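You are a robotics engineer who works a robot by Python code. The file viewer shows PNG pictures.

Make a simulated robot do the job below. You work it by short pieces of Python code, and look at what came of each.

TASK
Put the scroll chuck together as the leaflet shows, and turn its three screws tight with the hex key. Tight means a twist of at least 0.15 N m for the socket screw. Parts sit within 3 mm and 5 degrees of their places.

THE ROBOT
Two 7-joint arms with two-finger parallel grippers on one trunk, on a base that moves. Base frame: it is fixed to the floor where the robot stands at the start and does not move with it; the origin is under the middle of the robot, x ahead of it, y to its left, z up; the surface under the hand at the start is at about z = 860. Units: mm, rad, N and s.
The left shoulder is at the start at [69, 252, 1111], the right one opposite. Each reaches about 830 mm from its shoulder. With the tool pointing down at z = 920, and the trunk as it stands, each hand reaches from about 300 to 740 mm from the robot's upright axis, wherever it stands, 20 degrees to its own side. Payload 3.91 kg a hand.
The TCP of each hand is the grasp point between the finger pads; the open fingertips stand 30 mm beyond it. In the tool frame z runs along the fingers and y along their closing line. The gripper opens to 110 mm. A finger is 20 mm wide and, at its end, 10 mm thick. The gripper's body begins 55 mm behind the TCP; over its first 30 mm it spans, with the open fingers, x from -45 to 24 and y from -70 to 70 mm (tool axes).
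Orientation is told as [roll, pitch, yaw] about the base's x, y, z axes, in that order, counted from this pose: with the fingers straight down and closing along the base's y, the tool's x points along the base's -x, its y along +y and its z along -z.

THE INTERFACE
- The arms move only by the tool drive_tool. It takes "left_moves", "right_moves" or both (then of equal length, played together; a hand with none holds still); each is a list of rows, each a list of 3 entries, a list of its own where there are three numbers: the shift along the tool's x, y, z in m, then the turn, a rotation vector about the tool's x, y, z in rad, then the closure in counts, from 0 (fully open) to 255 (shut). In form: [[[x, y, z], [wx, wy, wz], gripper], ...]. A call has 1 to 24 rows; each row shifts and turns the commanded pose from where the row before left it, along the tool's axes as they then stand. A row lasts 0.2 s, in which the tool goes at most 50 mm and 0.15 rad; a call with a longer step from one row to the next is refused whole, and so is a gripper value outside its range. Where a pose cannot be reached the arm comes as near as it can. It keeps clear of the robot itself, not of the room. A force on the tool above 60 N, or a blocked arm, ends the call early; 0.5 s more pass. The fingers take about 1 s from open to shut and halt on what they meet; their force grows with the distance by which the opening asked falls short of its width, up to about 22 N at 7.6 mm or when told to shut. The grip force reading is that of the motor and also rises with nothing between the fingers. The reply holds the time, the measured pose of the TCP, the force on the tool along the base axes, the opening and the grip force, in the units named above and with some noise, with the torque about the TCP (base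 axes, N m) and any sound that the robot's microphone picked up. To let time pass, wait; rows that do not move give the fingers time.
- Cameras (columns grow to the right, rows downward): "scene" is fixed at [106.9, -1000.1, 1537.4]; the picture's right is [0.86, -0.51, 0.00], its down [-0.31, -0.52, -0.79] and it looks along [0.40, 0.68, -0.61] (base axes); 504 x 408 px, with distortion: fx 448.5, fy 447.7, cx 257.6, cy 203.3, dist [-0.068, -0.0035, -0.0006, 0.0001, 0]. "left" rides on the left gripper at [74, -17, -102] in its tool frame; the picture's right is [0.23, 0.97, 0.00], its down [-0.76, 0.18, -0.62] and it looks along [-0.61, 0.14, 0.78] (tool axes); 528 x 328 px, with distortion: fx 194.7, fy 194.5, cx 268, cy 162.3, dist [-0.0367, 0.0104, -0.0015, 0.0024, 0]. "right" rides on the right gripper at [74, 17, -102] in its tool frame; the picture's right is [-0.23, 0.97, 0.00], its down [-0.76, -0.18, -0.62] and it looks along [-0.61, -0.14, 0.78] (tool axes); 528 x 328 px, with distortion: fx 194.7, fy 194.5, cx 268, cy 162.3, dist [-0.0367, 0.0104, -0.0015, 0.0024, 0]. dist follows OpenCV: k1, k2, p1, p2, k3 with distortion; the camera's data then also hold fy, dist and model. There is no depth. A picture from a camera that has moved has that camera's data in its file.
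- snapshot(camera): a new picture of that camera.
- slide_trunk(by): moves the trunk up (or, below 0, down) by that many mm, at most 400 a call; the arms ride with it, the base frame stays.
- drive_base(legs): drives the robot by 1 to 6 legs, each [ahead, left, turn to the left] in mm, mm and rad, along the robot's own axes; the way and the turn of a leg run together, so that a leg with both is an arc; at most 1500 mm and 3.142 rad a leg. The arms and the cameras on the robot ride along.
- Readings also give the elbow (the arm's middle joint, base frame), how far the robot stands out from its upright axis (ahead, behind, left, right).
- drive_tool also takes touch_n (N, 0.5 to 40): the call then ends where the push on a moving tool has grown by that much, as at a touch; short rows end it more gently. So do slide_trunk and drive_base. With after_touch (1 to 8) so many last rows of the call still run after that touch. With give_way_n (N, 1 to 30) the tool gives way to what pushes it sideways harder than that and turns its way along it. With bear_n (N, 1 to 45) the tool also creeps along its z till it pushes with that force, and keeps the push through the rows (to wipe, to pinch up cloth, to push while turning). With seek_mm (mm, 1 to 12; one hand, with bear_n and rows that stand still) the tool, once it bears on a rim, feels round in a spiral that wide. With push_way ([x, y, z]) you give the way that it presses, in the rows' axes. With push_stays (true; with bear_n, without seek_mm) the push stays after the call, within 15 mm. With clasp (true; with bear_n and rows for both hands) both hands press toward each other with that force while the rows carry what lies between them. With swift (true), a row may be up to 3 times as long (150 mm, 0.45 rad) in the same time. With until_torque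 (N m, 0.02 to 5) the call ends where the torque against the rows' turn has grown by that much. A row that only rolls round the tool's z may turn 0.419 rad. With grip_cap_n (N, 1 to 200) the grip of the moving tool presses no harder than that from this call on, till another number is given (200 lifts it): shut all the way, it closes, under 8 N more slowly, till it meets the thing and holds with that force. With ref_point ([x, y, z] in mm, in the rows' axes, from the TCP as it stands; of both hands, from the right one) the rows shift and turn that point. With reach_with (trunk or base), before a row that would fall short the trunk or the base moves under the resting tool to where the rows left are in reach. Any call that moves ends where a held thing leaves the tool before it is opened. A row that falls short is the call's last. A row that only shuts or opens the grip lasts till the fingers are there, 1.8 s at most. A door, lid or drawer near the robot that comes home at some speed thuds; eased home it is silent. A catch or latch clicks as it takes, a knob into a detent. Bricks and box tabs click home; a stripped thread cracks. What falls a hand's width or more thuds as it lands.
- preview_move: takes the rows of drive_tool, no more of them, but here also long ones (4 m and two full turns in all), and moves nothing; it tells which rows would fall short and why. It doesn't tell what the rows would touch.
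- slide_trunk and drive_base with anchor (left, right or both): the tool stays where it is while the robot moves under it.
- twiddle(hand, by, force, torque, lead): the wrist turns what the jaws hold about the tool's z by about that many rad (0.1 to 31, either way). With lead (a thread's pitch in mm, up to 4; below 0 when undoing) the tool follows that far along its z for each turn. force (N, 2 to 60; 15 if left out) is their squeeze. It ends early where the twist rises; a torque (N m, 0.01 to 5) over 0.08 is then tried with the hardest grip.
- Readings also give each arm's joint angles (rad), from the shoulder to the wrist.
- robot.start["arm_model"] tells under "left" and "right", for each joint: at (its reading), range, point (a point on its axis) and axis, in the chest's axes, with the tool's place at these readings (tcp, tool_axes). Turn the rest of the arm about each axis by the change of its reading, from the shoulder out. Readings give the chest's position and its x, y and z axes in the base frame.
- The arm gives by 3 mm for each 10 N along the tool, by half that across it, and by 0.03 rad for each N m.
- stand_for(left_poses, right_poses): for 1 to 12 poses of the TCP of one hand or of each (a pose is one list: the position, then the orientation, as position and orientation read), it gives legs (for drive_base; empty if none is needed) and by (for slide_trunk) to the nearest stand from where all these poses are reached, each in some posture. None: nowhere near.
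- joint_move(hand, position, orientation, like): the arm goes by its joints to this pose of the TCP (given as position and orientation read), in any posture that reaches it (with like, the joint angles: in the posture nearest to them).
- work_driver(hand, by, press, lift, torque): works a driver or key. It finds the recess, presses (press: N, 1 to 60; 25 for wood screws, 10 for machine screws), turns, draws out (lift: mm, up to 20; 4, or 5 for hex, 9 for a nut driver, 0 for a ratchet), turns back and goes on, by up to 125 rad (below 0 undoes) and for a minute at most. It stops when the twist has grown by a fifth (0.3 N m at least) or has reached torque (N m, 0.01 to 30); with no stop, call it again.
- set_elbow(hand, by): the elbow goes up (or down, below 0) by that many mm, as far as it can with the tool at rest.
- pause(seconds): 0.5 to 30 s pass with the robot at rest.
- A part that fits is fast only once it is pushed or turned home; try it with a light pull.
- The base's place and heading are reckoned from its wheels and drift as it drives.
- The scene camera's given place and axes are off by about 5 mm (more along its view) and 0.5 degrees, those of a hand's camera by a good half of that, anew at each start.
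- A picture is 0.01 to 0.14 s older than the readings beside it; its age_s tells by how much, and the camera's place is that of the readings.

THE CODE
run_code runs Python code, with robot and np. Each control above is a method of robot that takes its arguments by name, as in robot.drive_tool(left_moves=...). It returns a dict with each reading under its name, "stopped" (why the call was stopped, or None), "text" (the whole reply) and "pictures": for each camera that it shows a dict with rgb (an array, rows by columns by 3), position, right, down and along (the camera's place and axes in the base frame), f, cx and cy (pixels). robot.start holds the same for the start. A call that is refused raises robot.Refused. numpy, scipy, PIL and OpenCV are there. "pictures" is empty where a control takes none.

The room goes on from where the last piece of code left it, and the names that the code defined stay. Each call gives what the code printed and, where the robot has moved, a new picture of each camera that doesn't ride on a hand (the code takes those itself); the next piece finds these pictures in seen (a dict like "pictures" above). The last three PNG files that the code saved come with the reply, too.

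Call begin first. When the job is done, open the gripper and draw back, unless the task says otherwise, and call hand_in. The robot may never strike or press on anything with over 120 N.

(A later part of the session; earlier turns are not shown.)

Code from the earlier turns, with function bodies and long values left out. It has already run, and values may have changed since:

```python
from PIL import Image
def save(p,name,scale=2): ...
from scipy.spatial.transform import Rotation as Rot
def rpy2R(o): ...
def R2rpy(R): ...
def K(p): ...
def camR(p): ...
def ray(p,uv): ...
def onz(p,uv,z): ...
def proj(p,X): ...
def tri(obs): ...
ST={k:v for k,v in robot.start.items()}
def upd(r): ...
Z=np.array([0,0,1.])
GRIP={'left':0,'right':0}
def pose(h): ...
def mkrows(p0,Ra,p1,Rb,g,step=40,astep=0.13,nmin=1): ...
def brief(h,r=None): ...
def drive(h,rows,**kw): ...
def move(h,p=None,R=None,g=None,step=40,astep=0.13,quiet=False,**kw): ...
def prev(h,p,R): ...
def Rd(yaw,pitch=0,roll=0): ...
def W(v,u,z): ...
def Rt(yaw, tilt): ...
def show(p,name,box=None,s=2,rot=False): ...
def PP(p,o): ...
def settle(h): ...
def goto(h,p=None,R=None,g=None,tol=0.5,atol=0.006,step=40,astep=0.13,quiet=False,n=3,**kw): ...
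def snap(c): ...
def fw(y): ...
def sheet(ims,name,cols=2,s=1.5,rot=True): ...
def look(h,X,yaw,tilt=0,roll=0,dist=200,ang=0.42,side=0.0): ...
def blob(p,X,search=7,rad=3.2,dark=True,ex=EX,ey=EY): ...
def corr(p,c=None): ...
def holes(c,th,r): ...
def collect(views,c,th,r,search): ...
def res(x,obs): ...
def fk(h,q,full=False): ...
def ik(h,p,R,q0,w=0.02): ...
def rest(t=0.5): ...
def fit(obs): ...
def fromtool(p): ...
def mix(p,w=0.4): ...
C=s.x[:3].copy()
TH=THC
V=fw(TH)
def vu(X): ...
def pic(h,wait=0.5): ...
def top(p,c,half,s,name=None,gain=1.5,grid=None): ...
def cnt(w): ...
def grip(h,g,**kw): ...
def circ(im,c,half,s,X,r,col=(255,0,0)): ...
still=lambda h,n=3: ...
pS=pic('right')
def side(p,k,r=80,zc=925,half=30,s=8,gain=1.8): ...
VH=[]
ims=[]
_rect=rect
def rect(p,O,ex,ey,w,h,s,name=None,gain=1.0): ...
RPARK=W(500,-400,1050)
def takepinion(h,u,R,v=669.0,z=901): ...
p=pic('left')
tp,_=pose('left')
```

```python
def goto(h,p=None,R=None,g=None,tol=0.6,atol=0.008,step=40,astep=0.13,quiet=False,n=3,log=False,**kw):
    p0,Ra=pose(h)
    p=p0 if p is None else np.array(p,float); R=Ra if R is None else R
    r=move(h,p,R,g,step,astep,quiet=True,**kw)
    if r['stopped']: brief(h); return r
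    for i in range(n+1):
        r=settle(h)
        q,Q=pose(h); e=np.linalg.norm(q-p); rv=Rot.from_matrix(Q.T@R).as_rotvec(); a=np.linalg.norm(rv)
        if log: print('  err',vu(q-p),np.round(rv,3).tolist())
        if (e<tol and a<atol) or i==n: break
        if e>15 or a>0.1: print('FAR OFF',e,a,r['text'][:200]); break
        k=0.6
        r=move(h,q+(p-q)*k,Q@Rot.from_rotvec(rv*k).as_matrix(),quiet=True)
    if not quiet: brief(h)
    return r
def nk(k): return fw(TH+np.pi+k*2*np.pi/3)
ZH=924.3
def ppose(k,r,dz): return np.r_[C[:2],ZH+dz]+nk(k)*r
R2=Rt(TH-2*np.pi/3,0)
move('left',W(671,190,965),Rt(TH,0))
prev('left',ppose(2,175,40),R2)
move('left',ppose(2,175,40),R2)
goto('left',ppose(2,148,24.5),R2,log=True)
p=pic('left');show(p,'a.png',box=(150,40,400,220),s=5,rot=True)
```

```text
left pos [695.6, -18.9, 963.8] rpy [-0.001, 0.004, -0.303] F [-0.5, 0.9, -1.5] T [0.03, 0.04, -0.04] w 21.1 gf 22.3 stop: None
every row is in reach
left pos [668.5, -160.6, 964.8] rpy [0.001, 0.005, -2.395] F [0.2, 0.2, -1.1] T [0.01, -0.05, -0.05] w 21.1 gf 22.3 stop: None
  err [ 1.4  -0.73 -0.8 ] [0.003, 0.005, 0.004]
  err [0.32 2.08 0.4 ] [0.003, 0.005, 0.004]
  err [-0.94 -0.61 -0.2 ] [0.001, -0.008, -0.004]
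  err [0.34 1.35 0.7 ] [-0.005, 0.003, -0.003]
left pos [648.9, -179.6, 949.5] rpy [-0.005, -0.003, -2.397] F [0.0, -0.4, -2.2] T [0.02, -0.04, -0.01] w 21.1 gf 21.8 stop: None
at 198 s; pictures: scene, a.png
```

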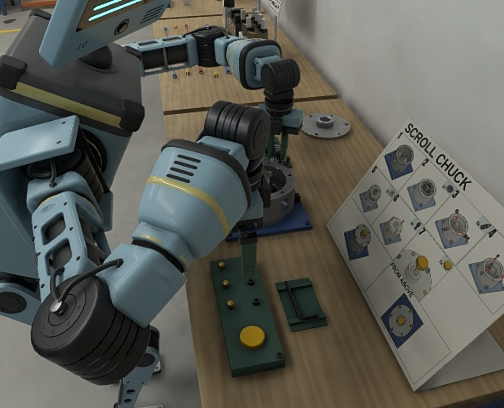

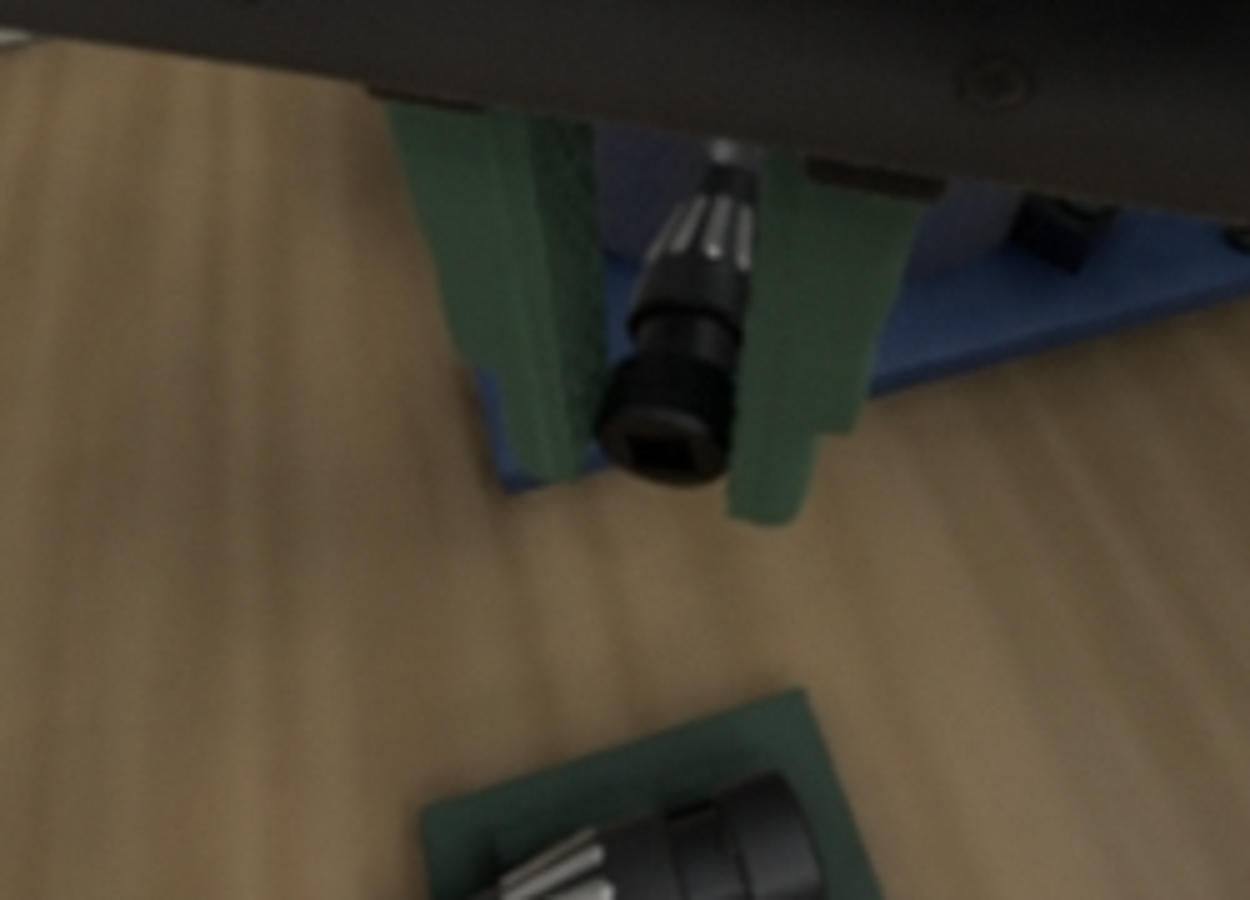

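```python
def rel(h,d,rv=(0,0,0),n=1,tail=3,**kw):
    # shift d (base axes, mm) from the commanded pose
    _,R=pose(h); t=R.T@np.array(d,float)/n/1000; w=R.T@np.array(rv,float)/n
    rows=[[list(map(float,t)),list(map(float,w)),GRIP[h]]]*n+still(h,tail)
    return drive(h,rows,**kw)
def meanF(h,t=0.5):
    r=rest(t); return np.array(r[h+'_mean force'])
def loc(k,X):
    n=nk(k); t=np.cross(Z,n); d=X-np.r_[C[:2],ZH]; return np.array([d@n,d@t,d[2]])
def feed(h,k,rend,F0,step=4,maxit=30):
    n=nk(k); t=np.cross(Z,n)
    for i in range(maxit):
        x=loc(k,pose(h)[0])
        if x[0]<rend+0.7: break
        r=rel(h,-n*min(step,x[0]-rend),n=2,tail=0,touch_n=8)
        st=r['stopped']
        F=meanF(h)-F0; f=np.array([F@n,F@t,F[2]]); print(loc(k,pose(h)[0]),'f',f,'T',ST[h+'_torque'],'STOP' if st else '')
        if f[0]>10: break
        c=t*np.clip(f[1]/6,-1,1)*(abs(f[1])>0.7)+Z*np.clip(f[2]/4,-1,1)*(abs(f[2])>0.7)
        if np.any(c): rel(h,c,tail=1)
        elif st: break
F0=meanF('left',1);print(F0)
feed('left',2,108,F0)
p=pic('left');show(p,'a.png',box=(150,40,400,220),s=5,rot=True)
```

```text
[-0.17  0.   -1.27]
[144.99  -0.63  22.4 ] f [ 0.14 -0.09  0.28] T [0.0, -0.01, 0.01] 
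[140.65  -1.79  23.6 ] f [ 0.11 -0.54  0.19] T [0.02, -0.02, 0.01] 
[137.78  -0.91  25.2 ] f [0.05 0.26 0.34] T [0.06, 0.01, -0.01] 
[132.82  -0.53  23.5 ] f [ 0.21 -0.1   0.08] T [0.01, -0.02, 0.01] 
[129.96   0.21  23.7 ] f [ 0.3  -0.33 -0.04] T [0.01, 0.01, 0.03] 
[125.24  -0.46  24.2 ] f [-0.24  0.02  0.01] T [0.04, 0.0, -0.02] 
[120.8    0.92  23.6 ] f [ 0.18 -0.13  0.78] T [0.07, -0.02, 0.01] 
[117.48   0.87  24.4 ] f [-0.02 -0.17  0.22] T [0.0, 0.02, -0.02] 
[112.01  -0.47  24.8 ] f [-0.03  0.03  0.11] T [0.05, -0.02, 0.0] 
[108.23   0.3   25.1 ] f [0.85 0.48 1.97] T [0.01, 0.02, 0.0]
at 213 s; pictures: scene, a.png
```

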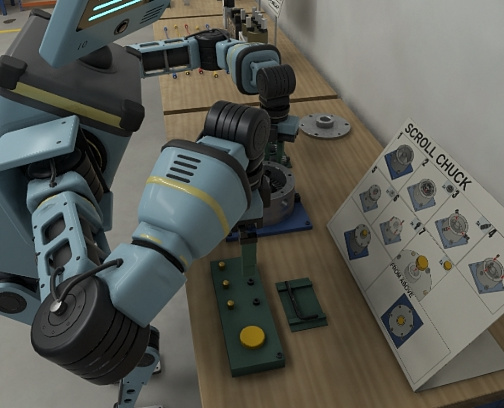

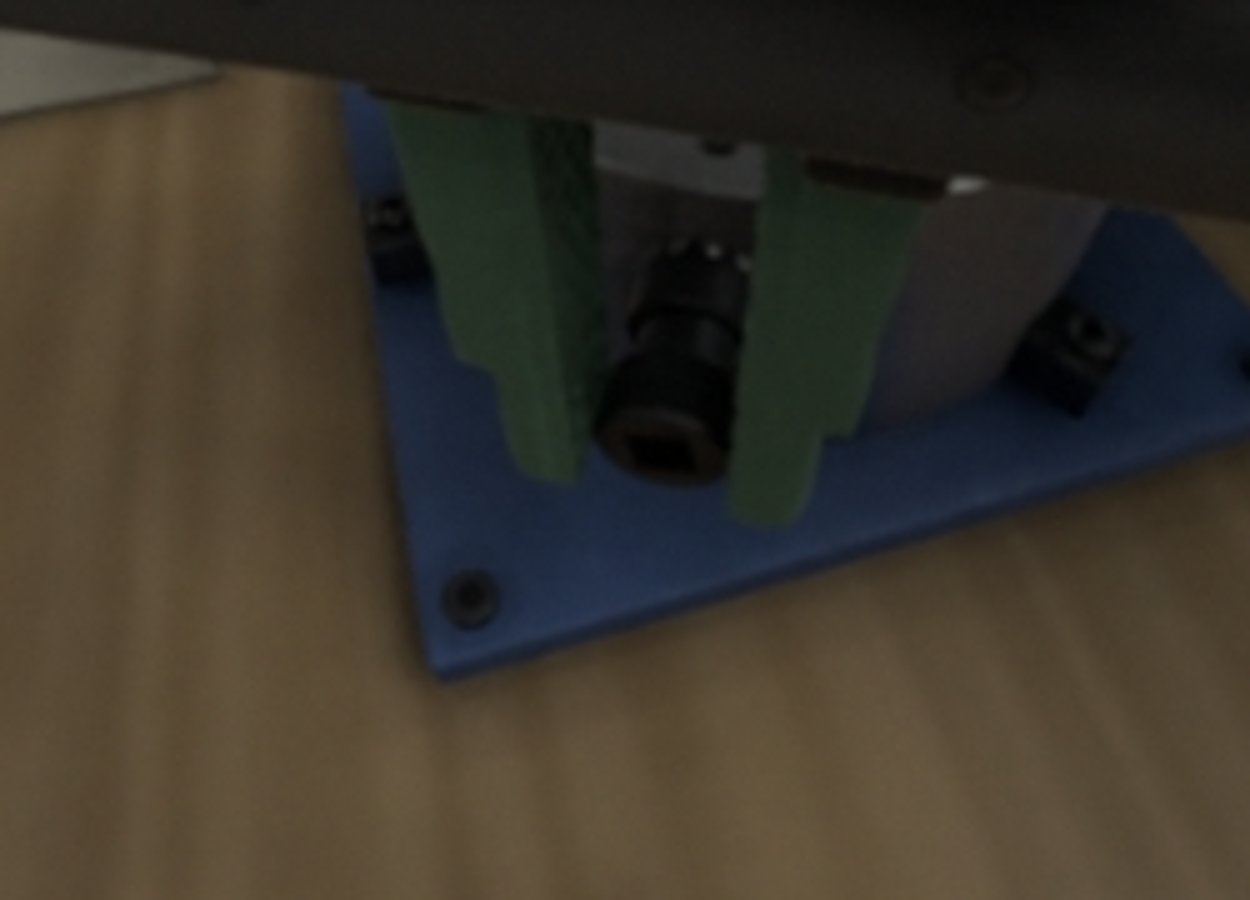

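```python
feed('left',2,91.5,F0,step=3)
p=pic('left');show(p,'a.png',box=(150,40,400,220),s=5,rot=True)
```

```text
[106.34  -0.12  26.  ] f [ 1.61 -1.52  3.97] T [-0.03, -0.03, 0.0] 
[103.86  -0.15  27.1 ] f [ 0.86 -2.44  1.77] T [-0.04, -0.05, 0.0] 
[100.46   0.01  27.  ] f [ 0.62 -2.42 -0.33] T [0.02, -0.1, 0.02] 
[96.5  -2.05 26.3 ] f [-0.17 -0.59  0.33] T [0.02, -0.04, 0.05] 
[93.01 -1.27 27.5 ] f [0.35 0.1  0.35] T [0.01, -0.04, 0.0] 
[92.3  -1.44 26.6 ] f [0.34 0.68 0.36] T [0.03, 0.01, -0.04] 
[91.38  0.51 25.9 ] f [0.39 0.82 1.  ] T [0.04, 0.0, -0.04]
at 224 s; pictures: scene, a.png
```

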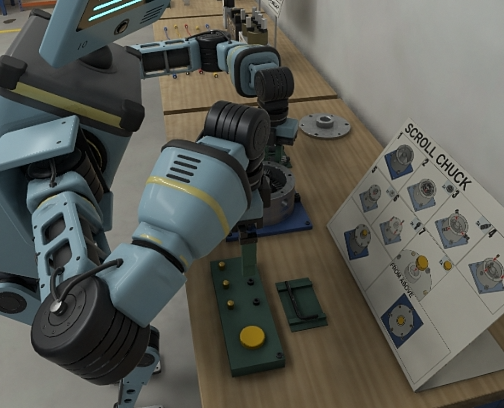

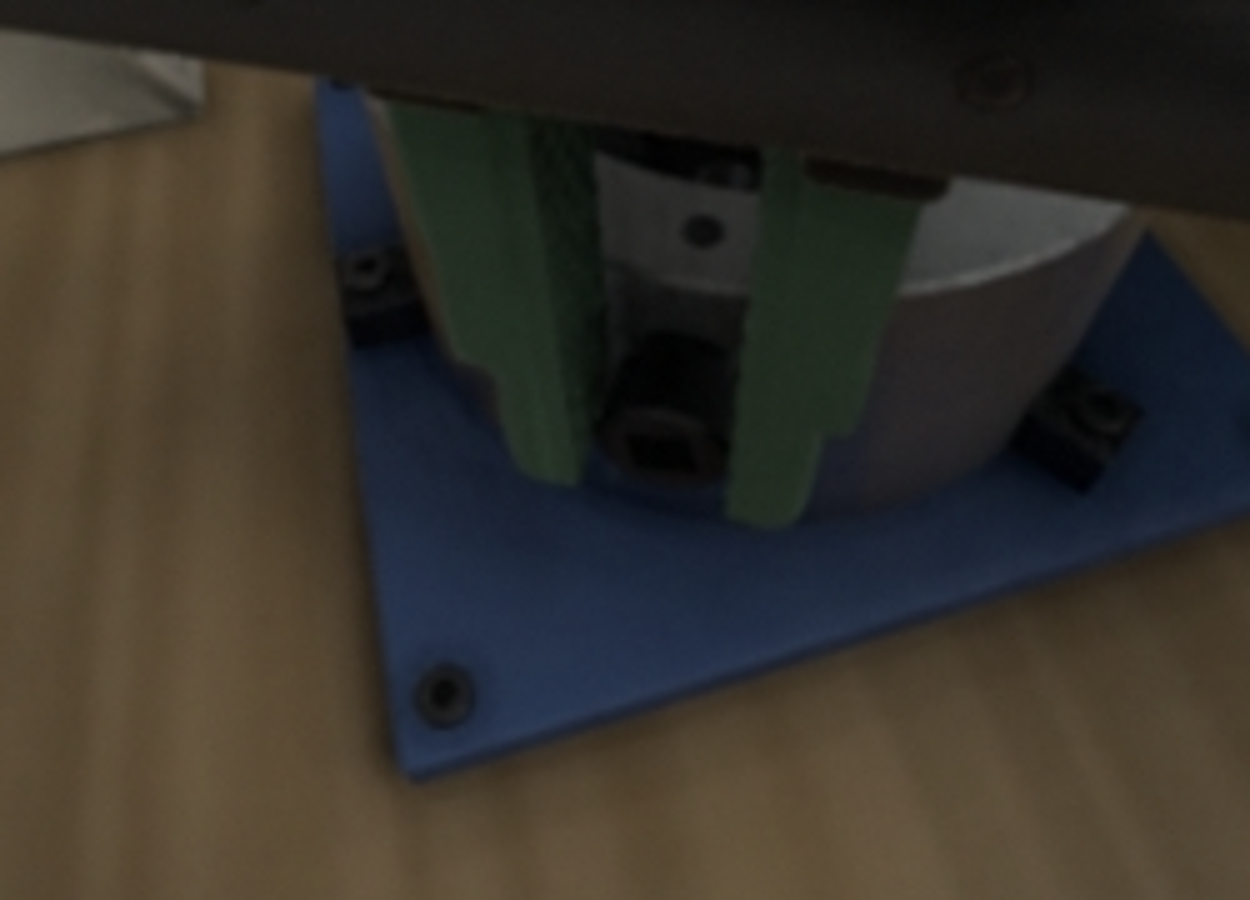

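```python
def pushpinion(h,k,R,force=6):
    n=nk(k)
    grip(h,cnt(32))
    rel(h,n*28,n=4,tail=0)
    goto(h,ppose(k,118,21),R,g=255,tol=1.5,atol=0.02); grip(h,255)
    r=move(h,ppose(k,92,21),R,step=2,touch_n=force)
    F=meanF(h); print('pushed to',loc(k,pose(h)[0]),F@n)
pushpinion('left',2,R2)
p=pic('left');show(p,'a.png',box=(150,40,400,220),s=5,rot=True)
```

```text
left pos [608.0, -219.8, 951.2] rpy [-0.004, -0.002, -2.396] F [-0.7, 0.1, -0.2] T [0.01, -0.04, 0.01] w 32.0 gf 0.2 stop: None
left pos [625.2, -201.0, 945.2] rpy [0.003, 0.003, -2.389] F [0.2, 0.5, -0.2] T [0.05, 0.0, 0.0] w 0.2 gf 17.1 stop: None
left pos [625.2, -201.1, 945.2] rpy [0.003, 0.003, -2.389] F [-0.9, 0.3, -0.1] T [0.03, 0.01, -0.02] w 0.2 gf 17.6 stop: None
left pos [609.3, -215.9, 946.2] rpy [-0.003, 0.003, -2.393] F [2.7, 3.1, -1.4] T [0.09, -0.07, 0.0] w 0.2 gf 17.3 stop: None
pushed to [95.55  0.74 21.9 ] 5.224486518837824
at 235 s; pictures: scene, a.png
```

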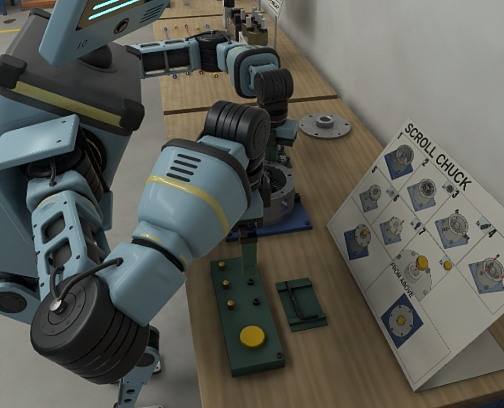

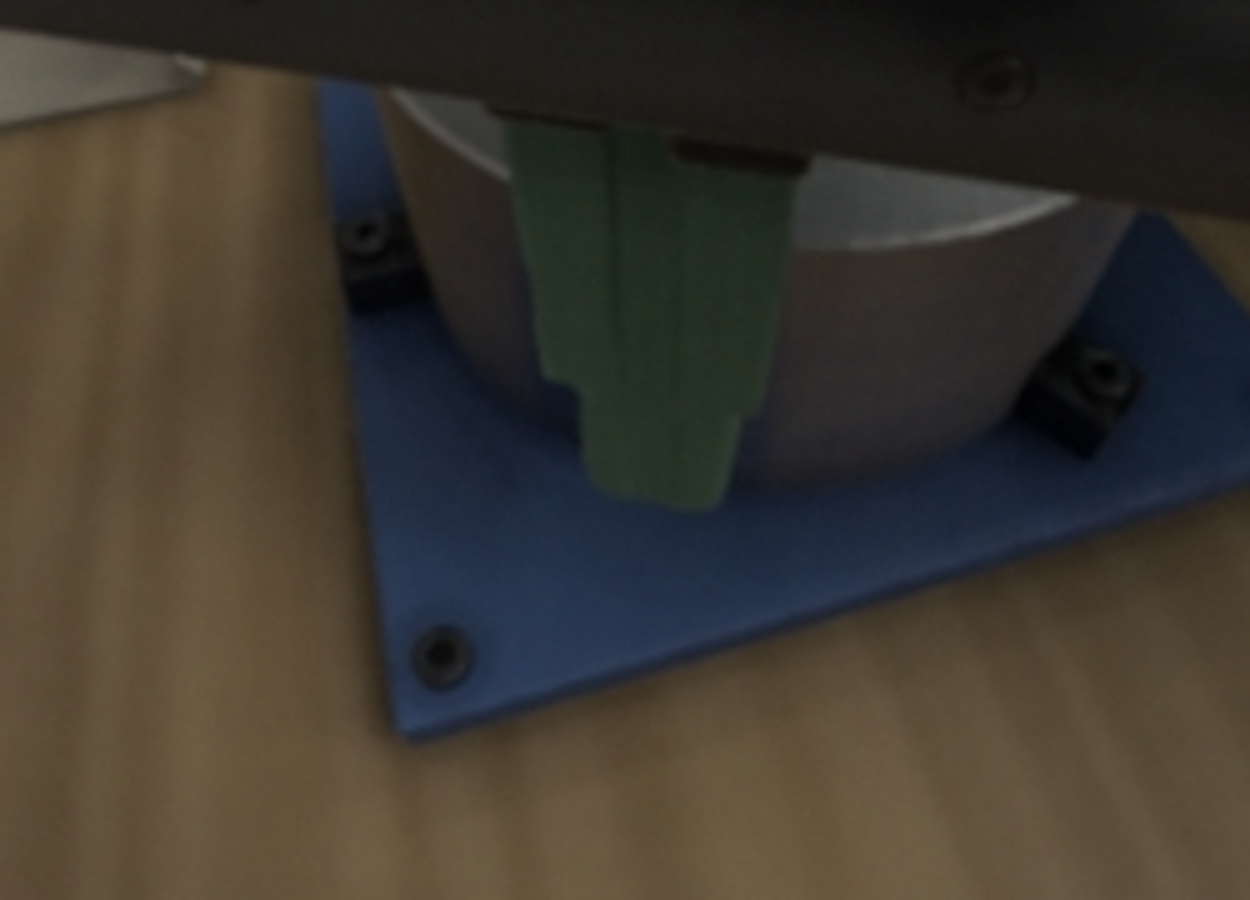

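```python
rel('left',nk(2)*15,n=2,tail=0)
move('left',ppose(2,110,90),R2,g=0)
tp,R=look('left',ppose(2,60,0),TH-np.pi/2,tilt=-0.3,dist=200,ang=0.4,side=0.08);print(vu(tp))
tp[2]=max(tp[2],1005)
r=prev('left',tp,R)
move('left',tp,R)
p=pic('left');show(p,'a.png',s=2,rot=True)
c=np.r_[C[:2],ZH];im=top(p,c,100,5,grid=10,gain=2).copy()
for r_ in (27,80,87): circ(im,c,100,5,C,r_)
Image.fromarray(im).save('b.png')
```

```text
left pos [621.8, -207.9, 1014.3] rpy [-0.002, -0.002, -2.395] F [-0.6, 0.2, 0.2] T [-0.02, 0.0, -0.01] w 82.0 gf 1.0 stop: None
[ 629.68  -78.1  1003.35]
every row is in reach
left pos [576.1, -259.5, 1004.0] rpy [0.006, 0.3, -1.867] F [-0.3, 0.1, 0.3] T [0.06, 0.01, 0.01] w 109.5 gf 0.1 stop: None
at 239 s; pictures: scene, a.png, b.png
```

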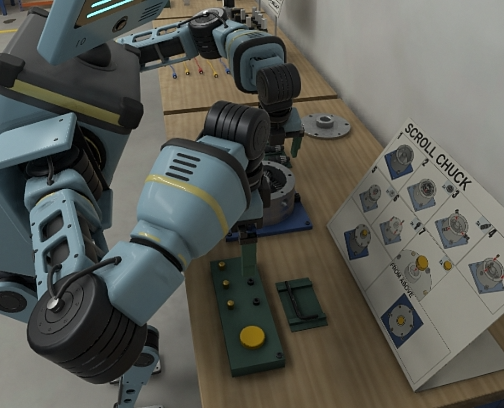

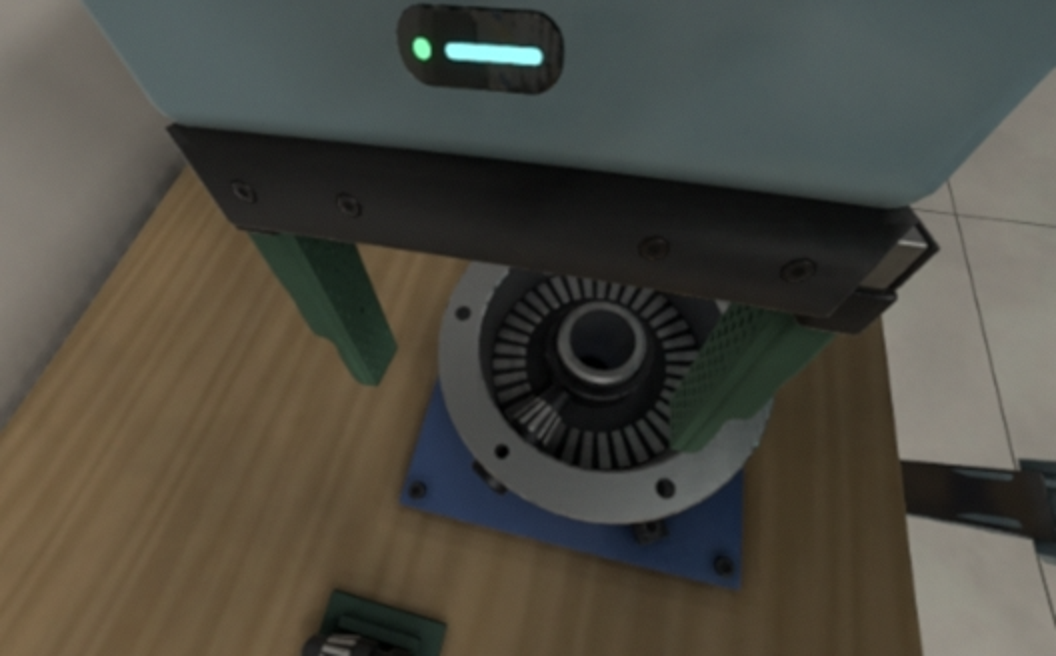

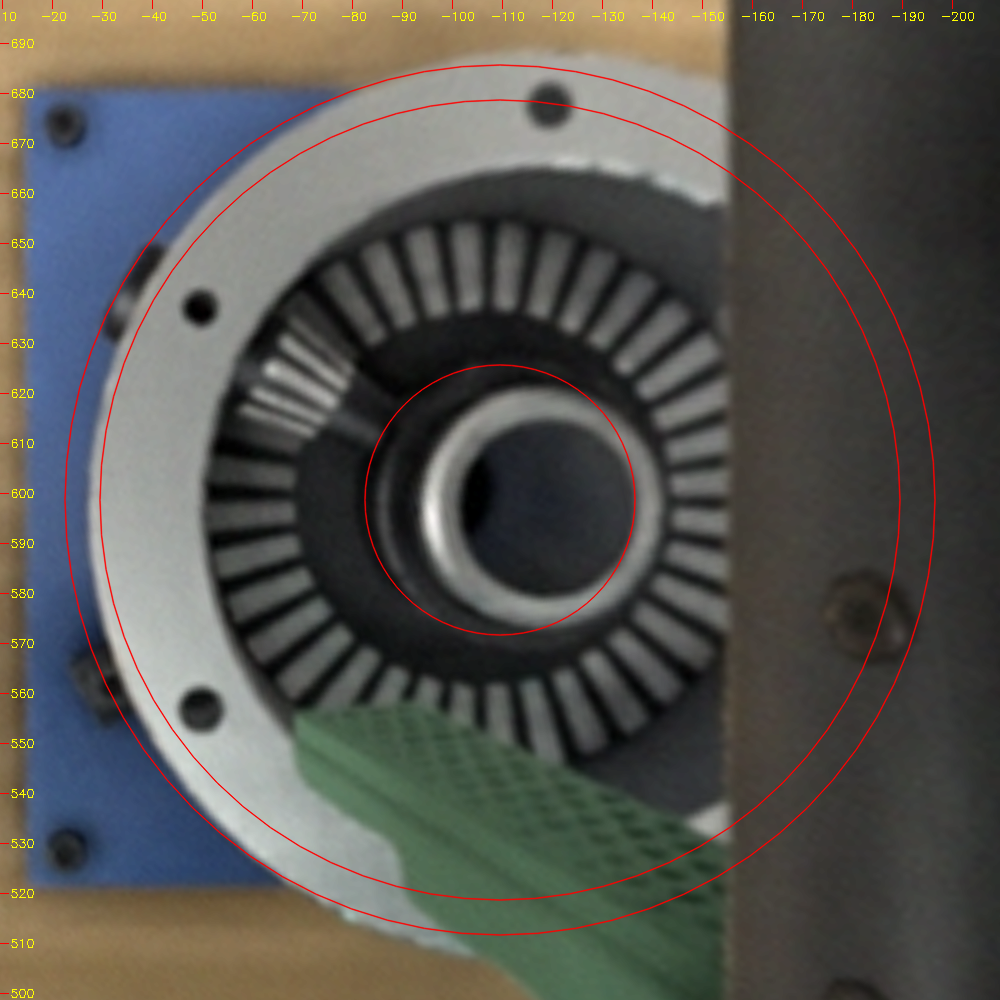

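```python
move('left',W(669,129.5,1000),Rt(TH,0),g=cnt(34))
prev('left',ppose(0,150,26),Rt(TH,0))
goto('left',W(668,129.5,925),Rt(TH,0))
p=pic('left')
top(p,W(690,129.5,875.5),50,8,'b.png',grid=10,gain=2);
```

```text
left pos [680.7, -76.6, 997.8] rpy [-0.003, 0.006, -0.302] F [1.6, 0.1, 0.3] T [0.03, -0.04, 0.0] w 34.3 gf 0.1 stop: None
every row is in reach
left pos [675.4, -73.5, 925.4] rpy [-0.002, -0.001, -0.295] F [0.3, 1.2, 0.0] T [-0.01, 0.02, 0.01] w 34.3 gf 0.1 stop: None
at 247 s; pictures: scene, b.png
```

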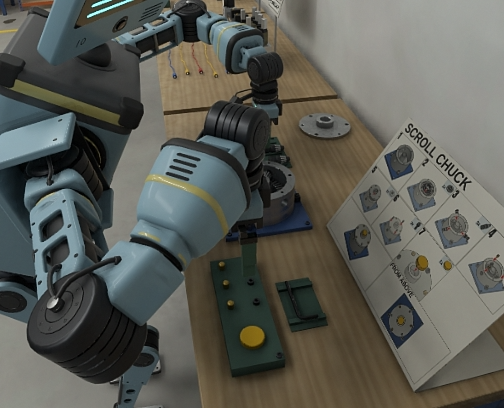

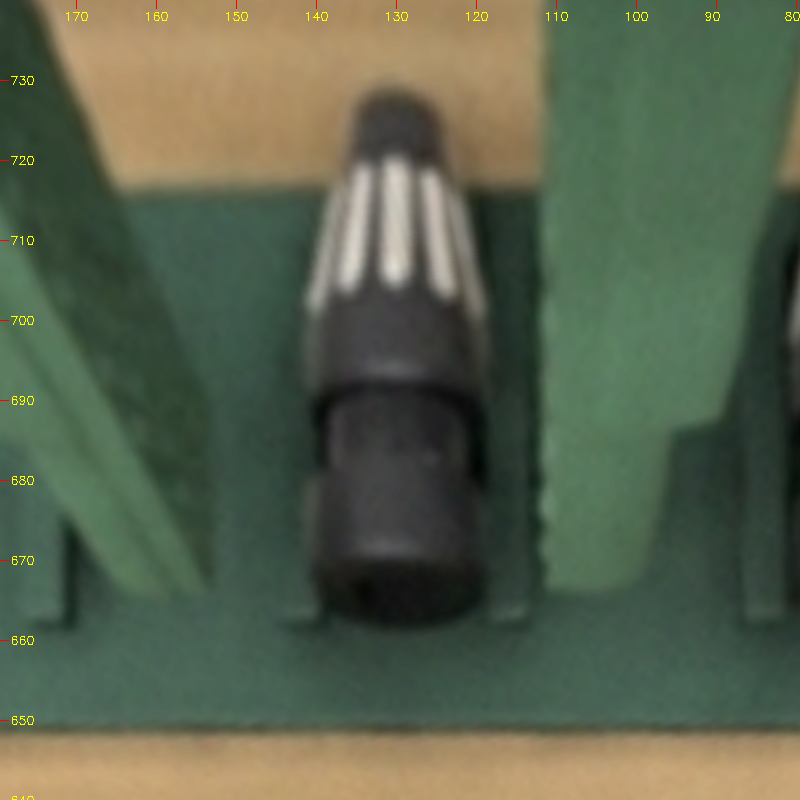

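```python
g2=takepinion('left',129.8,Rt(TH,0))
move('left',W(669,130,965),Rt(TH,0))
prev('left',W(445,40,965),Rt(TH,0))
move('left',W(445,40,965),Rt(TH,0))
prev('left',ppose(0,153,35),Rt(TH,0))
move('left',ppose(0,153,35),Rt(TH,0))
dz=g2[0][2]-874.8
goto('left',ppose(0,148,dz),Rt(TH,0),log=True);print(ST['left_joint angles'])
p=pic('left');show(p,'a.png',box=(150,40,400,220),s=5,rot=True)
```

```text
left pos [677.3, -74.3, 914.5] rpy [-0.001, -0.002, -0.303] F [-0.1, 0.5, 0.3] T [0.03, 0.0, 0.02] w 34.3 gf 0.1 stop: None
left pos [678.2, -72.0, 902.1] rpy [-0.001, 0.008, -0.295] F [-0.5, 0.6, 0.0] T [0.03, 0.02, -0.03] w 34.3 gf 0.0 stop: None
left pos [676.9, -72.5, 900.6] rpy [-0.002, -0.002, -0.302] F [0.4, -0.6, 0.2] T [0.0, 0.01, 0.0] w 34.3 gf 0.0 stop: None
left pos [676.8, -72.6, 900.6] rpy [-0.002, -0.001, -0.296] F [-0.4, 0.0, -0.2] T [0.0, 0.03, 0.01] w 20.9 gf 22.1 stop: None
grasp at [668.04 130.58 900.6 ]
left pos [677.4, -73.3, 929.8] rpy [0.0, 0.0, -0.294] F [-0.1, 0.3, -2.0] T [0.0, 0.03, 0.0] w 20.9 gf 22.1 stop: None
left pos [675.6, -71.8, 965.4] rpy [0.0, -0.001, -0.305] F [0.7, 0.4, -1.9] T [0.03, 0.01, -0.04] w 20.9 gf 21.8 stop: None
every row is in reach
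left pos [439.7, -95.9, 965.8] rpy [-0.002, -0.001, -0.303] F [-0.3, 0.3, -1.1] T [0.0, 0.01, 0.0] w 20.9 gf 21.5 stop: None
every row is in reach
left pos [392.2, -236.5, 960.2] rpy [0.002, 0.002, -0.293] F [-0.4, 0.6, -2.4] T [-0.02, 0.06, 0.0] w 20.9 gf 21.6 stop: None
  err [-0.31  0.91  0.7 ] [0.001, -0.002, -0.001]
  err [ 1.29  1.51 -1.4 ] [0.001, -0.002, -0.003]
  err [ 0.13  1.88 -1.5 ] [0.001, -0.002, -0.003]
  err [ 0.89 -0.92 -0.5 ] [0.001, 0.001, 0.003]
left pos [398.8, -238.8, 949.6] rpy [0.001, -0.001, -0.297] F [0.3, -1.0, -1.7] T [0.02, 0.03, 0.03] w 20.9 gf 21.5 stop: None
[2.41, -0.072, -1.721, 1.962, 1.826, -1.288, 1.976]
at 267 s; pictures: scene, a.png
```

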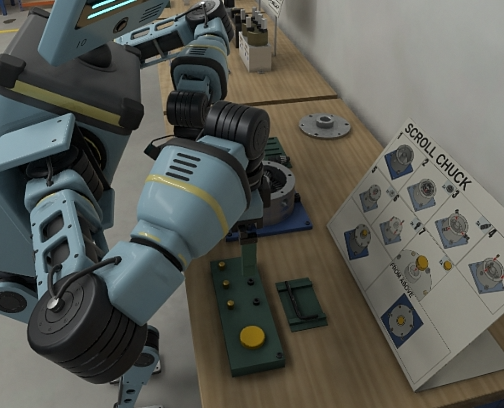

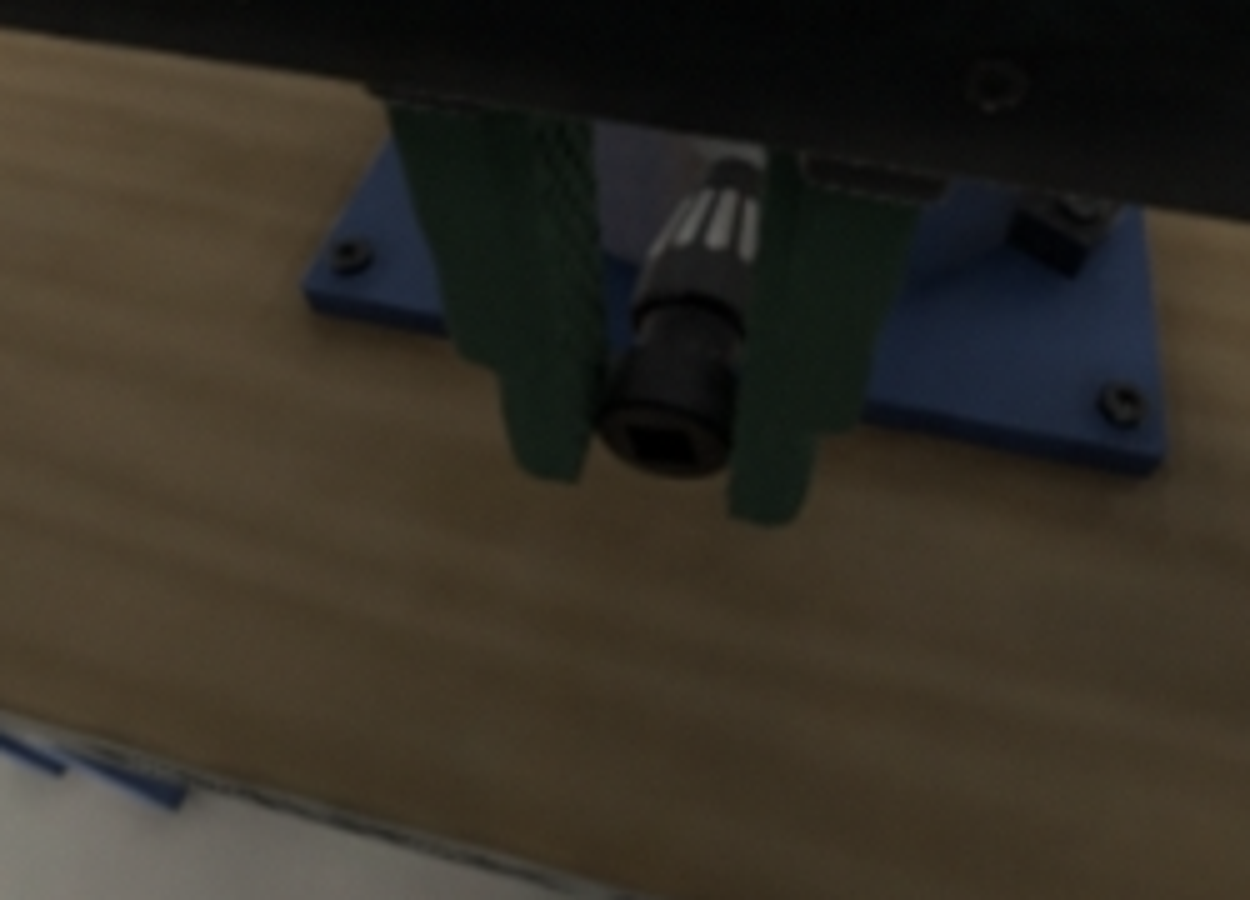

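```python
F0=meanF('left',1);print(F0)
feed('left',0,112,F0,step=6)
feed('left',0,91.5,F0,step=3)
p=pic('left');show(p,'a.png',box=(150,40,400,220),s=5,rot=True)
```

```text
[-0.26  0.14 -1.21]
[141.27  -0.16  25.7 ] f [-0.36 -0.33  0.15] T [-0.03, 0.01, 0.0] 
[135.95   1.13  26.9 ] f [-0.04 -0.08  0.06] T [0.03, 0.04, 0.02] 
[129.6    1.36  25.5 ] f [-0.3  -0.15 -0.24] T [0.02, 0.01, 0.02] 
[123.18   1.47  26.5 ] f [-0.36  0.45  0.14] T [0.04, 0.03, 0.0] 
[118.74   2.3   27.1 ] f [-0.5  0.   0.4] T [0.02, 0.0, 0.0] 
[111.7    0.01  26.  ] f [-0.71 -0.   -0.26] T [0.02, 0.03, 0.01] 
[109.26   1.14  25.7 ] f [ 0.63 -1.05  1.54] T [0.04, -0.03, 0.02] 
[106.79  -0.35  25.4 ] f [-0.6  -0.39  0.62] T [0.04, -0.01, 0.02] 
[102.66   0.46  26.2 ] f [ 0.56 -1.55  0.65] T [0.05, 0.04, 0.02] 
[99.57 -0.38 25.7 ] f [ 0.44 -3.25  2.29] T [0.06, -0.03, 0.07] 
[95.13 -0.92 26.4 ] f [-0.29  0.36 -0.07] T [0.04, 0.01, 0.01] 
[93.63 -0.13 27.1 ] f [ 0.01 -1.18 -0.61] T [0.01, 0.06, 0.01] 
[92.38  0.53 26.9 ] f [ 0.39 -1.19 -0.99] T [0.05, 0.04, 0.01] 
[89.51 -0.67 25.2 ] f [-0.16 -0.17  0.3 ] T [0.02, 0.02, -0.03]
at 289 s; pictures: scene, a.png
```

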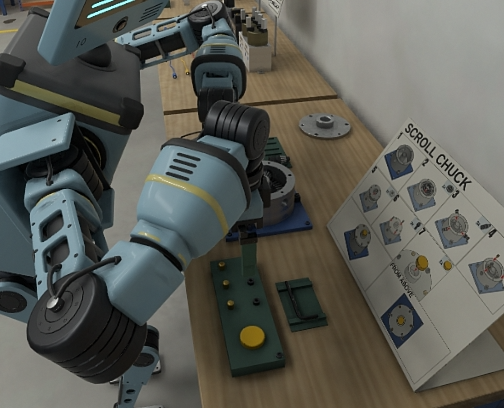

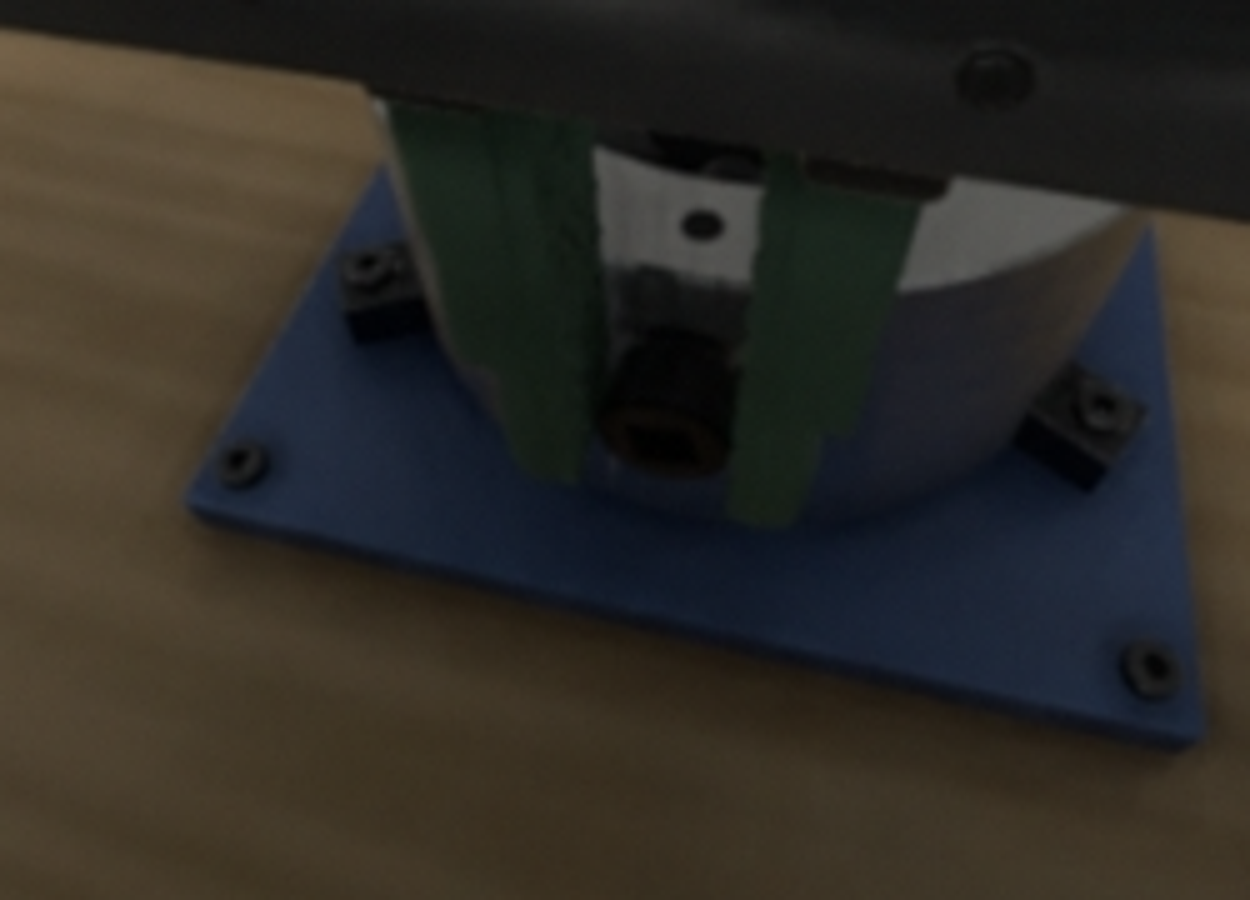

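```python
pushpinion('left',0,Rt(TH,0))
rel('left',nk(0)*15,n=2,tail=0)
move('left',ppose(0,112,110),Rt(TH,0),g=0)
LPARK=W(600,300,1080)
move('left',W(560,50,1060),Rt(TH,0))
move('left',LPARK,Rt(TH,0))
move('right',W(600,-150,1050),Rt(TH-1.5,0),g=cnt(34))
RF=Rt(TH-np.pi,0)
prev('right',W(669,69,1000),RF)
prev('right',W(669,69,901),RF)
```

```text
left pos [454.3, -254.3, 949.5] rpy [0.0, 0.001, -0.297] F [-0.4, -0.3, 0.8] T [-0.01, 0.01, 0.05] w 31.9 gf 0.1 stop: None
left pos [427.1, -246.3, 944.9] rpy [0.0, -0.001, -0.297] F [-0.4, -0.8, -0.1] T [-0.01, 0.0, -0.01] w 0.1 gf 17.6 stop: None
left pos [427.1, -246.3, 944.9] rpy [0.0, -0.001, -0.297] F [0.0, -0.2, -0.1] T [-0.01, 0.02, -0.06] w 0.1 gf 17.1 stop: None
left pos [448.4, -254.1, 943.9] rpy [0.0, 0.001, -0.297] F [-0.6, 0.0, -0.8] T [-0.01, 0.06, -0.01] w 0.1 gf 17.5 stop: stopped in row 13 (left hand): the force on the tool changed by as much as was asked; the commanded pose now lies on the row's line, as far along as the tool got
pushed to [95.18  0.98 19.6 ] 2.659891180682382
left pos [432.7, -247.4, 1033.6] rpy [0.001, 0.0, -0.298] F [0.1, 0.8, 0.0] T [-0.02, 0.02, -0.01] w 109.5 gf 1.7 stop: None
left pos [548.4, -115.4, 1062.5] rpy [-0.001, -0.002, -0.3] F [-0.2, 0.6, 0.4] T [0.01, -0.02, -0.04] w 109.6 gf 0.1 stop: None
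left pos [660.9, 107.8, 1075.1] rpy [0.001, 0.0, -0.298] F [0.6, 0.2, -0.6] T [0.02, -0.02, -0.01] w 109.6 gf 0.0 stop: None
right pos [529.4, -318.3, 1049.0] rpy [-0.002, -0.002, -1.799] F [-0.5, 0.1, -0.8] T [-0.01, -0.02, 0.01] w 34.4 gf 0.1 stop: None
every row is in reach
every row is in reach
at 305 s; pictures: scene
```

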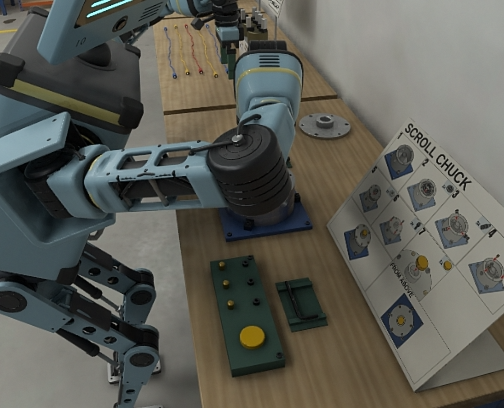

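```python
move('right',W(668,69,1020),RF)
goto('right',W(668,69,925),RF);print(ST['right_joint angles'])
p=pic('right')
top(p,W(690,69,875.5),50,8,'b.png',grid=10,gain=2);
```

```text
right pos [657.4, -132.0, 1020.7] rpy [0.003, -0.001, 2.844] F [-1.1, 0.0, -0.7] T [-0.02, 0.02, -0.01] w 34.4 gf 0.1 stop: None
right pos [658.0, -131.1, 926.1] rpy [-0.002, 0.003, 2.843] F [0.0, -0.3, 0.4] T [0.0, 0.01, 0.0] w 34.4 gf 0.1 stop: None
[2.206, -0.098, -1.777, 1.211, -1.363, 1.415, 1.276]
at 314 s; pictures: scene, b.png
```

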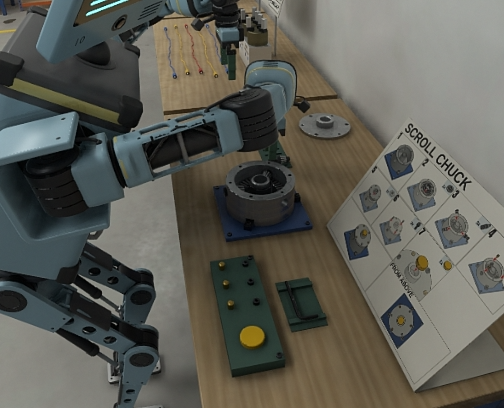

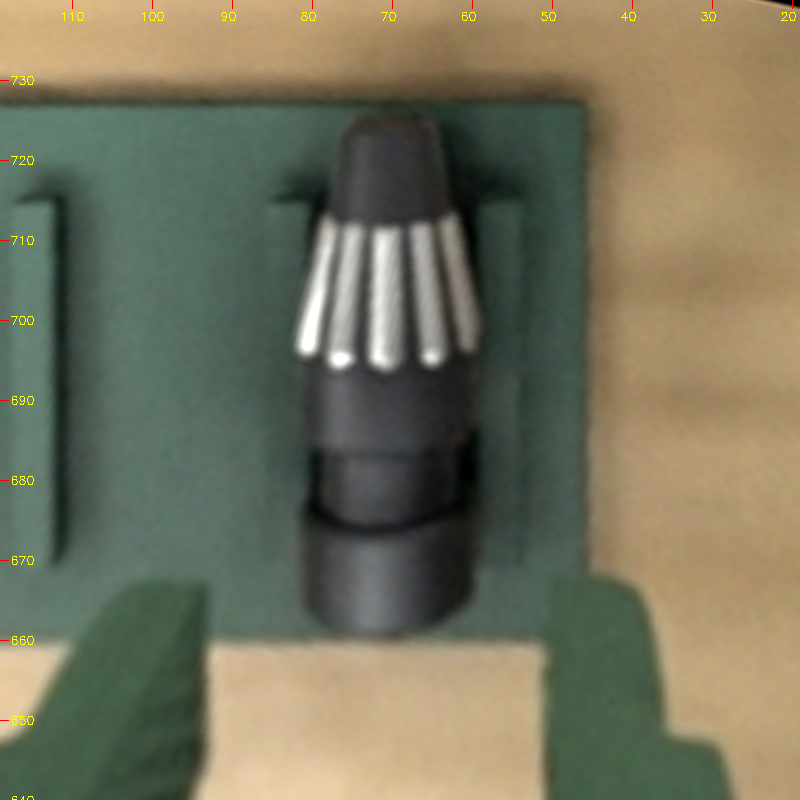

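```python
g3=takepinion('right',70.2,RF,v=669.5)
move('right',W(669,70,1020),RF)
R1=Rt(TH-np.pi/3,0)
prev('right',ppose(1,153,95),R1)
move('right',ppose(1,153,95),R1)
dz=g3[0][2]-875
prev('right',ppose(1,150,dz),R1)
goto('right',ppose(1,150,dz),R1,log=True,step=20);print(ST['right_joint angles'])
p=pic('right');show(p,'a.png',s=2,rot=True)
```

```text
right pos [660.1, -130.5, 913.9] rpy [0.002, -0.005, 2.836] F [0.3, 1.1, -0.6] T [0.02, 0.0, 0.02] w 34.4 gf 0.1 stop: None
right pos [661.9, -131.6, 900.9] rpy [0.003, -0.005, 2.845] F [0.7, -0.6, 0.0] T [-0.04, -0.03, 0.0] w 34.4 gf 0.1 stop: None
right pos [659.9, -131.1, 901.5] rpy [-0.002, 0.0, 2.841] F [0.5, -0.2, 0.0] T [0.0, 0.01, 0.01] w 34.4 gf 0.1 stop: None
right pos [660.6, -131.6, 900.5] rpy [-0.002, 0.0, 2.841] F [-0.7, -0.4, 0.0] T [0.0, 0.04, -0.02] w 20.9 gf 22.1 stop: None
grasp at [669.99  69.42 900.5 ]
right pos [660.7, -132.0, 931.5] rpy [-0.001, 0.0, 2.842] F [0.3, -0.1, -0.7] T [0.04, 0.06, 0.02] w 20.9 gf 22.4 stop: None
right pos [660.0, -128.2, 1020.6] rpy [-0.003, 0.001, 2.841] F [-0.3, -0.1, -0.9] T [0.02, 0.01, -0.03] w 20.9 gf 21.9 stop: None
every row is in reach
right pos [571.9, -432.1, 1021.2] rpy [0.0, -0.001, -1.346] F [0.5, 0.3, -1.6] T [-0.03, 0.0, 0.05] w 20.9 gf 21.9 stop: None
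every row is in reach
  err [-0.72  2.34  2.6 ] [-0.0, 0.001, -0.001]
  err [0.17 2.19 0.4 ] [-0.0, 0.001, -0.001]
  err [ 0.32 -0.69 -1.7 ] [0.001, 0.001, -0.001]
  err [ 1.42 -1.19 -2.3 ] [-0.004, -0.004, -0.002]
right pos [573.9, -429.2, 947.5] rpy [-0.004, 0.004, -1.349] F [-0.2, -0.9, -1.3] T [-0.02, 0.01, 0.02] w 20.9 gf 21.8 stop: None
[2.124, 0.761, -1.574, 1.773, -1.52, 1.599, -1.08]
at 336 s; pictures: scene, a.png
```

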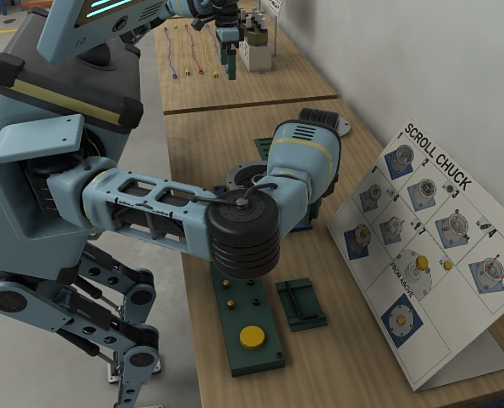

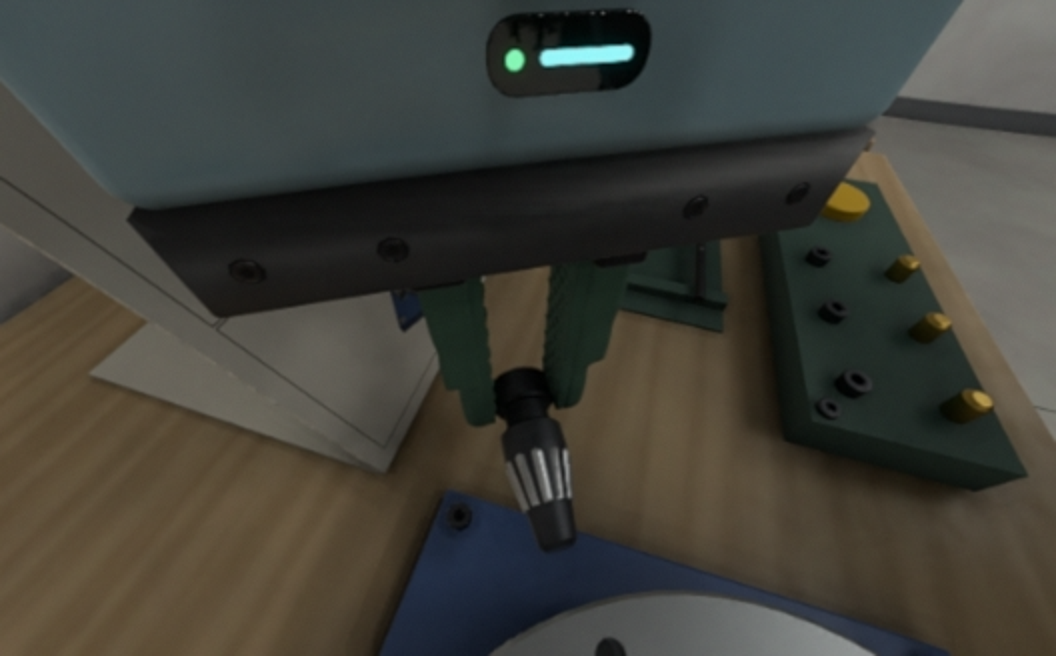

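```python
rel('right',Z*1.2)
F0=meanF('right',1);print(F0,loc(1,pose('right')[0]))
feed('right',1,113,F0,step=6)
feed('right',1,91.5,F0,step=3)
p=pic('right');show(p,'a.png',s=2,rot=True)
```

```text
[ 0.11  0.12 -1.24] [151.32  -0.29  26.1 ]
[144.72   0.9   26.9 ] f [0.25 0.11 0.2 ] T [-0.03, -0.07, -0.01] 
[142.4   -0.73  24.9 ] f [ 0.19 -0.32 -0.09] T [-0.03, 0.0, 0.01] 
[134.04  -0.98  23.7 ] f [-0.26 -0.33  0.22] T [-0.01, 0.0, 0.04] 
[127.36   0.34  24.9 ] f [0.13 0.16 0.13] T [-0.04, -0.04, 0.01] 
[122.42  -1.1   23.9 ] f [ 0.09 -0.09  0.12] T [0.0, 0.0, -0.02] 
[117.01  -0.08  24.5 ] f [ 0.09 -0.49  0.38] T [-0.01, 0.0, 0.01] 
[112.15   0.62  25.4 ] f [ 0.4  -0.15  0.24] T [-0.01, 0.0, 0.0] 
[109.73  -0.99  25.1 ] f [-0.19 -0.06  0.18] T [0.03, -0.01, 0.0] 
[106.43  -0.64  25.8 ] f [ 2.18 -0.34  4.1 ] T [0.03, 0.01, 0.03] 
[103.51  -0.39  26.  ] f [-0.23 -0.32  0.1 ] T [-0.02, -0.01, 0.02] 
[101.45   0.49  27.2 ] f [ 0.23 -0.09 -0.13] T [-0.04, 0.01, 0.03] 
[96.9  -0.12 27.1 ] f [-0.2  -0.29 -0.63] T [-0.05, 0.04, 0.0] 
[94.38  0.05 27.5 ] f [-0.    0.03  0.49] T [-0.03, 0.03, 0.06] 
[92.39  1.22 26.1 ] f [ 0.54 -2.54 -0.76] T [-0.06, 0.02, 0.03] 
[92.63 -0.89 26.8 ] f [ 0.26 -0.02  0.05] T [-0.04, 0.02, 0.02] 
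[89.78 -0.34 25.  ] f [0.06 0.3  0.65] T [-0.04, -0.03, 0.02]
at 360 s; pictures: scene, a.png
```

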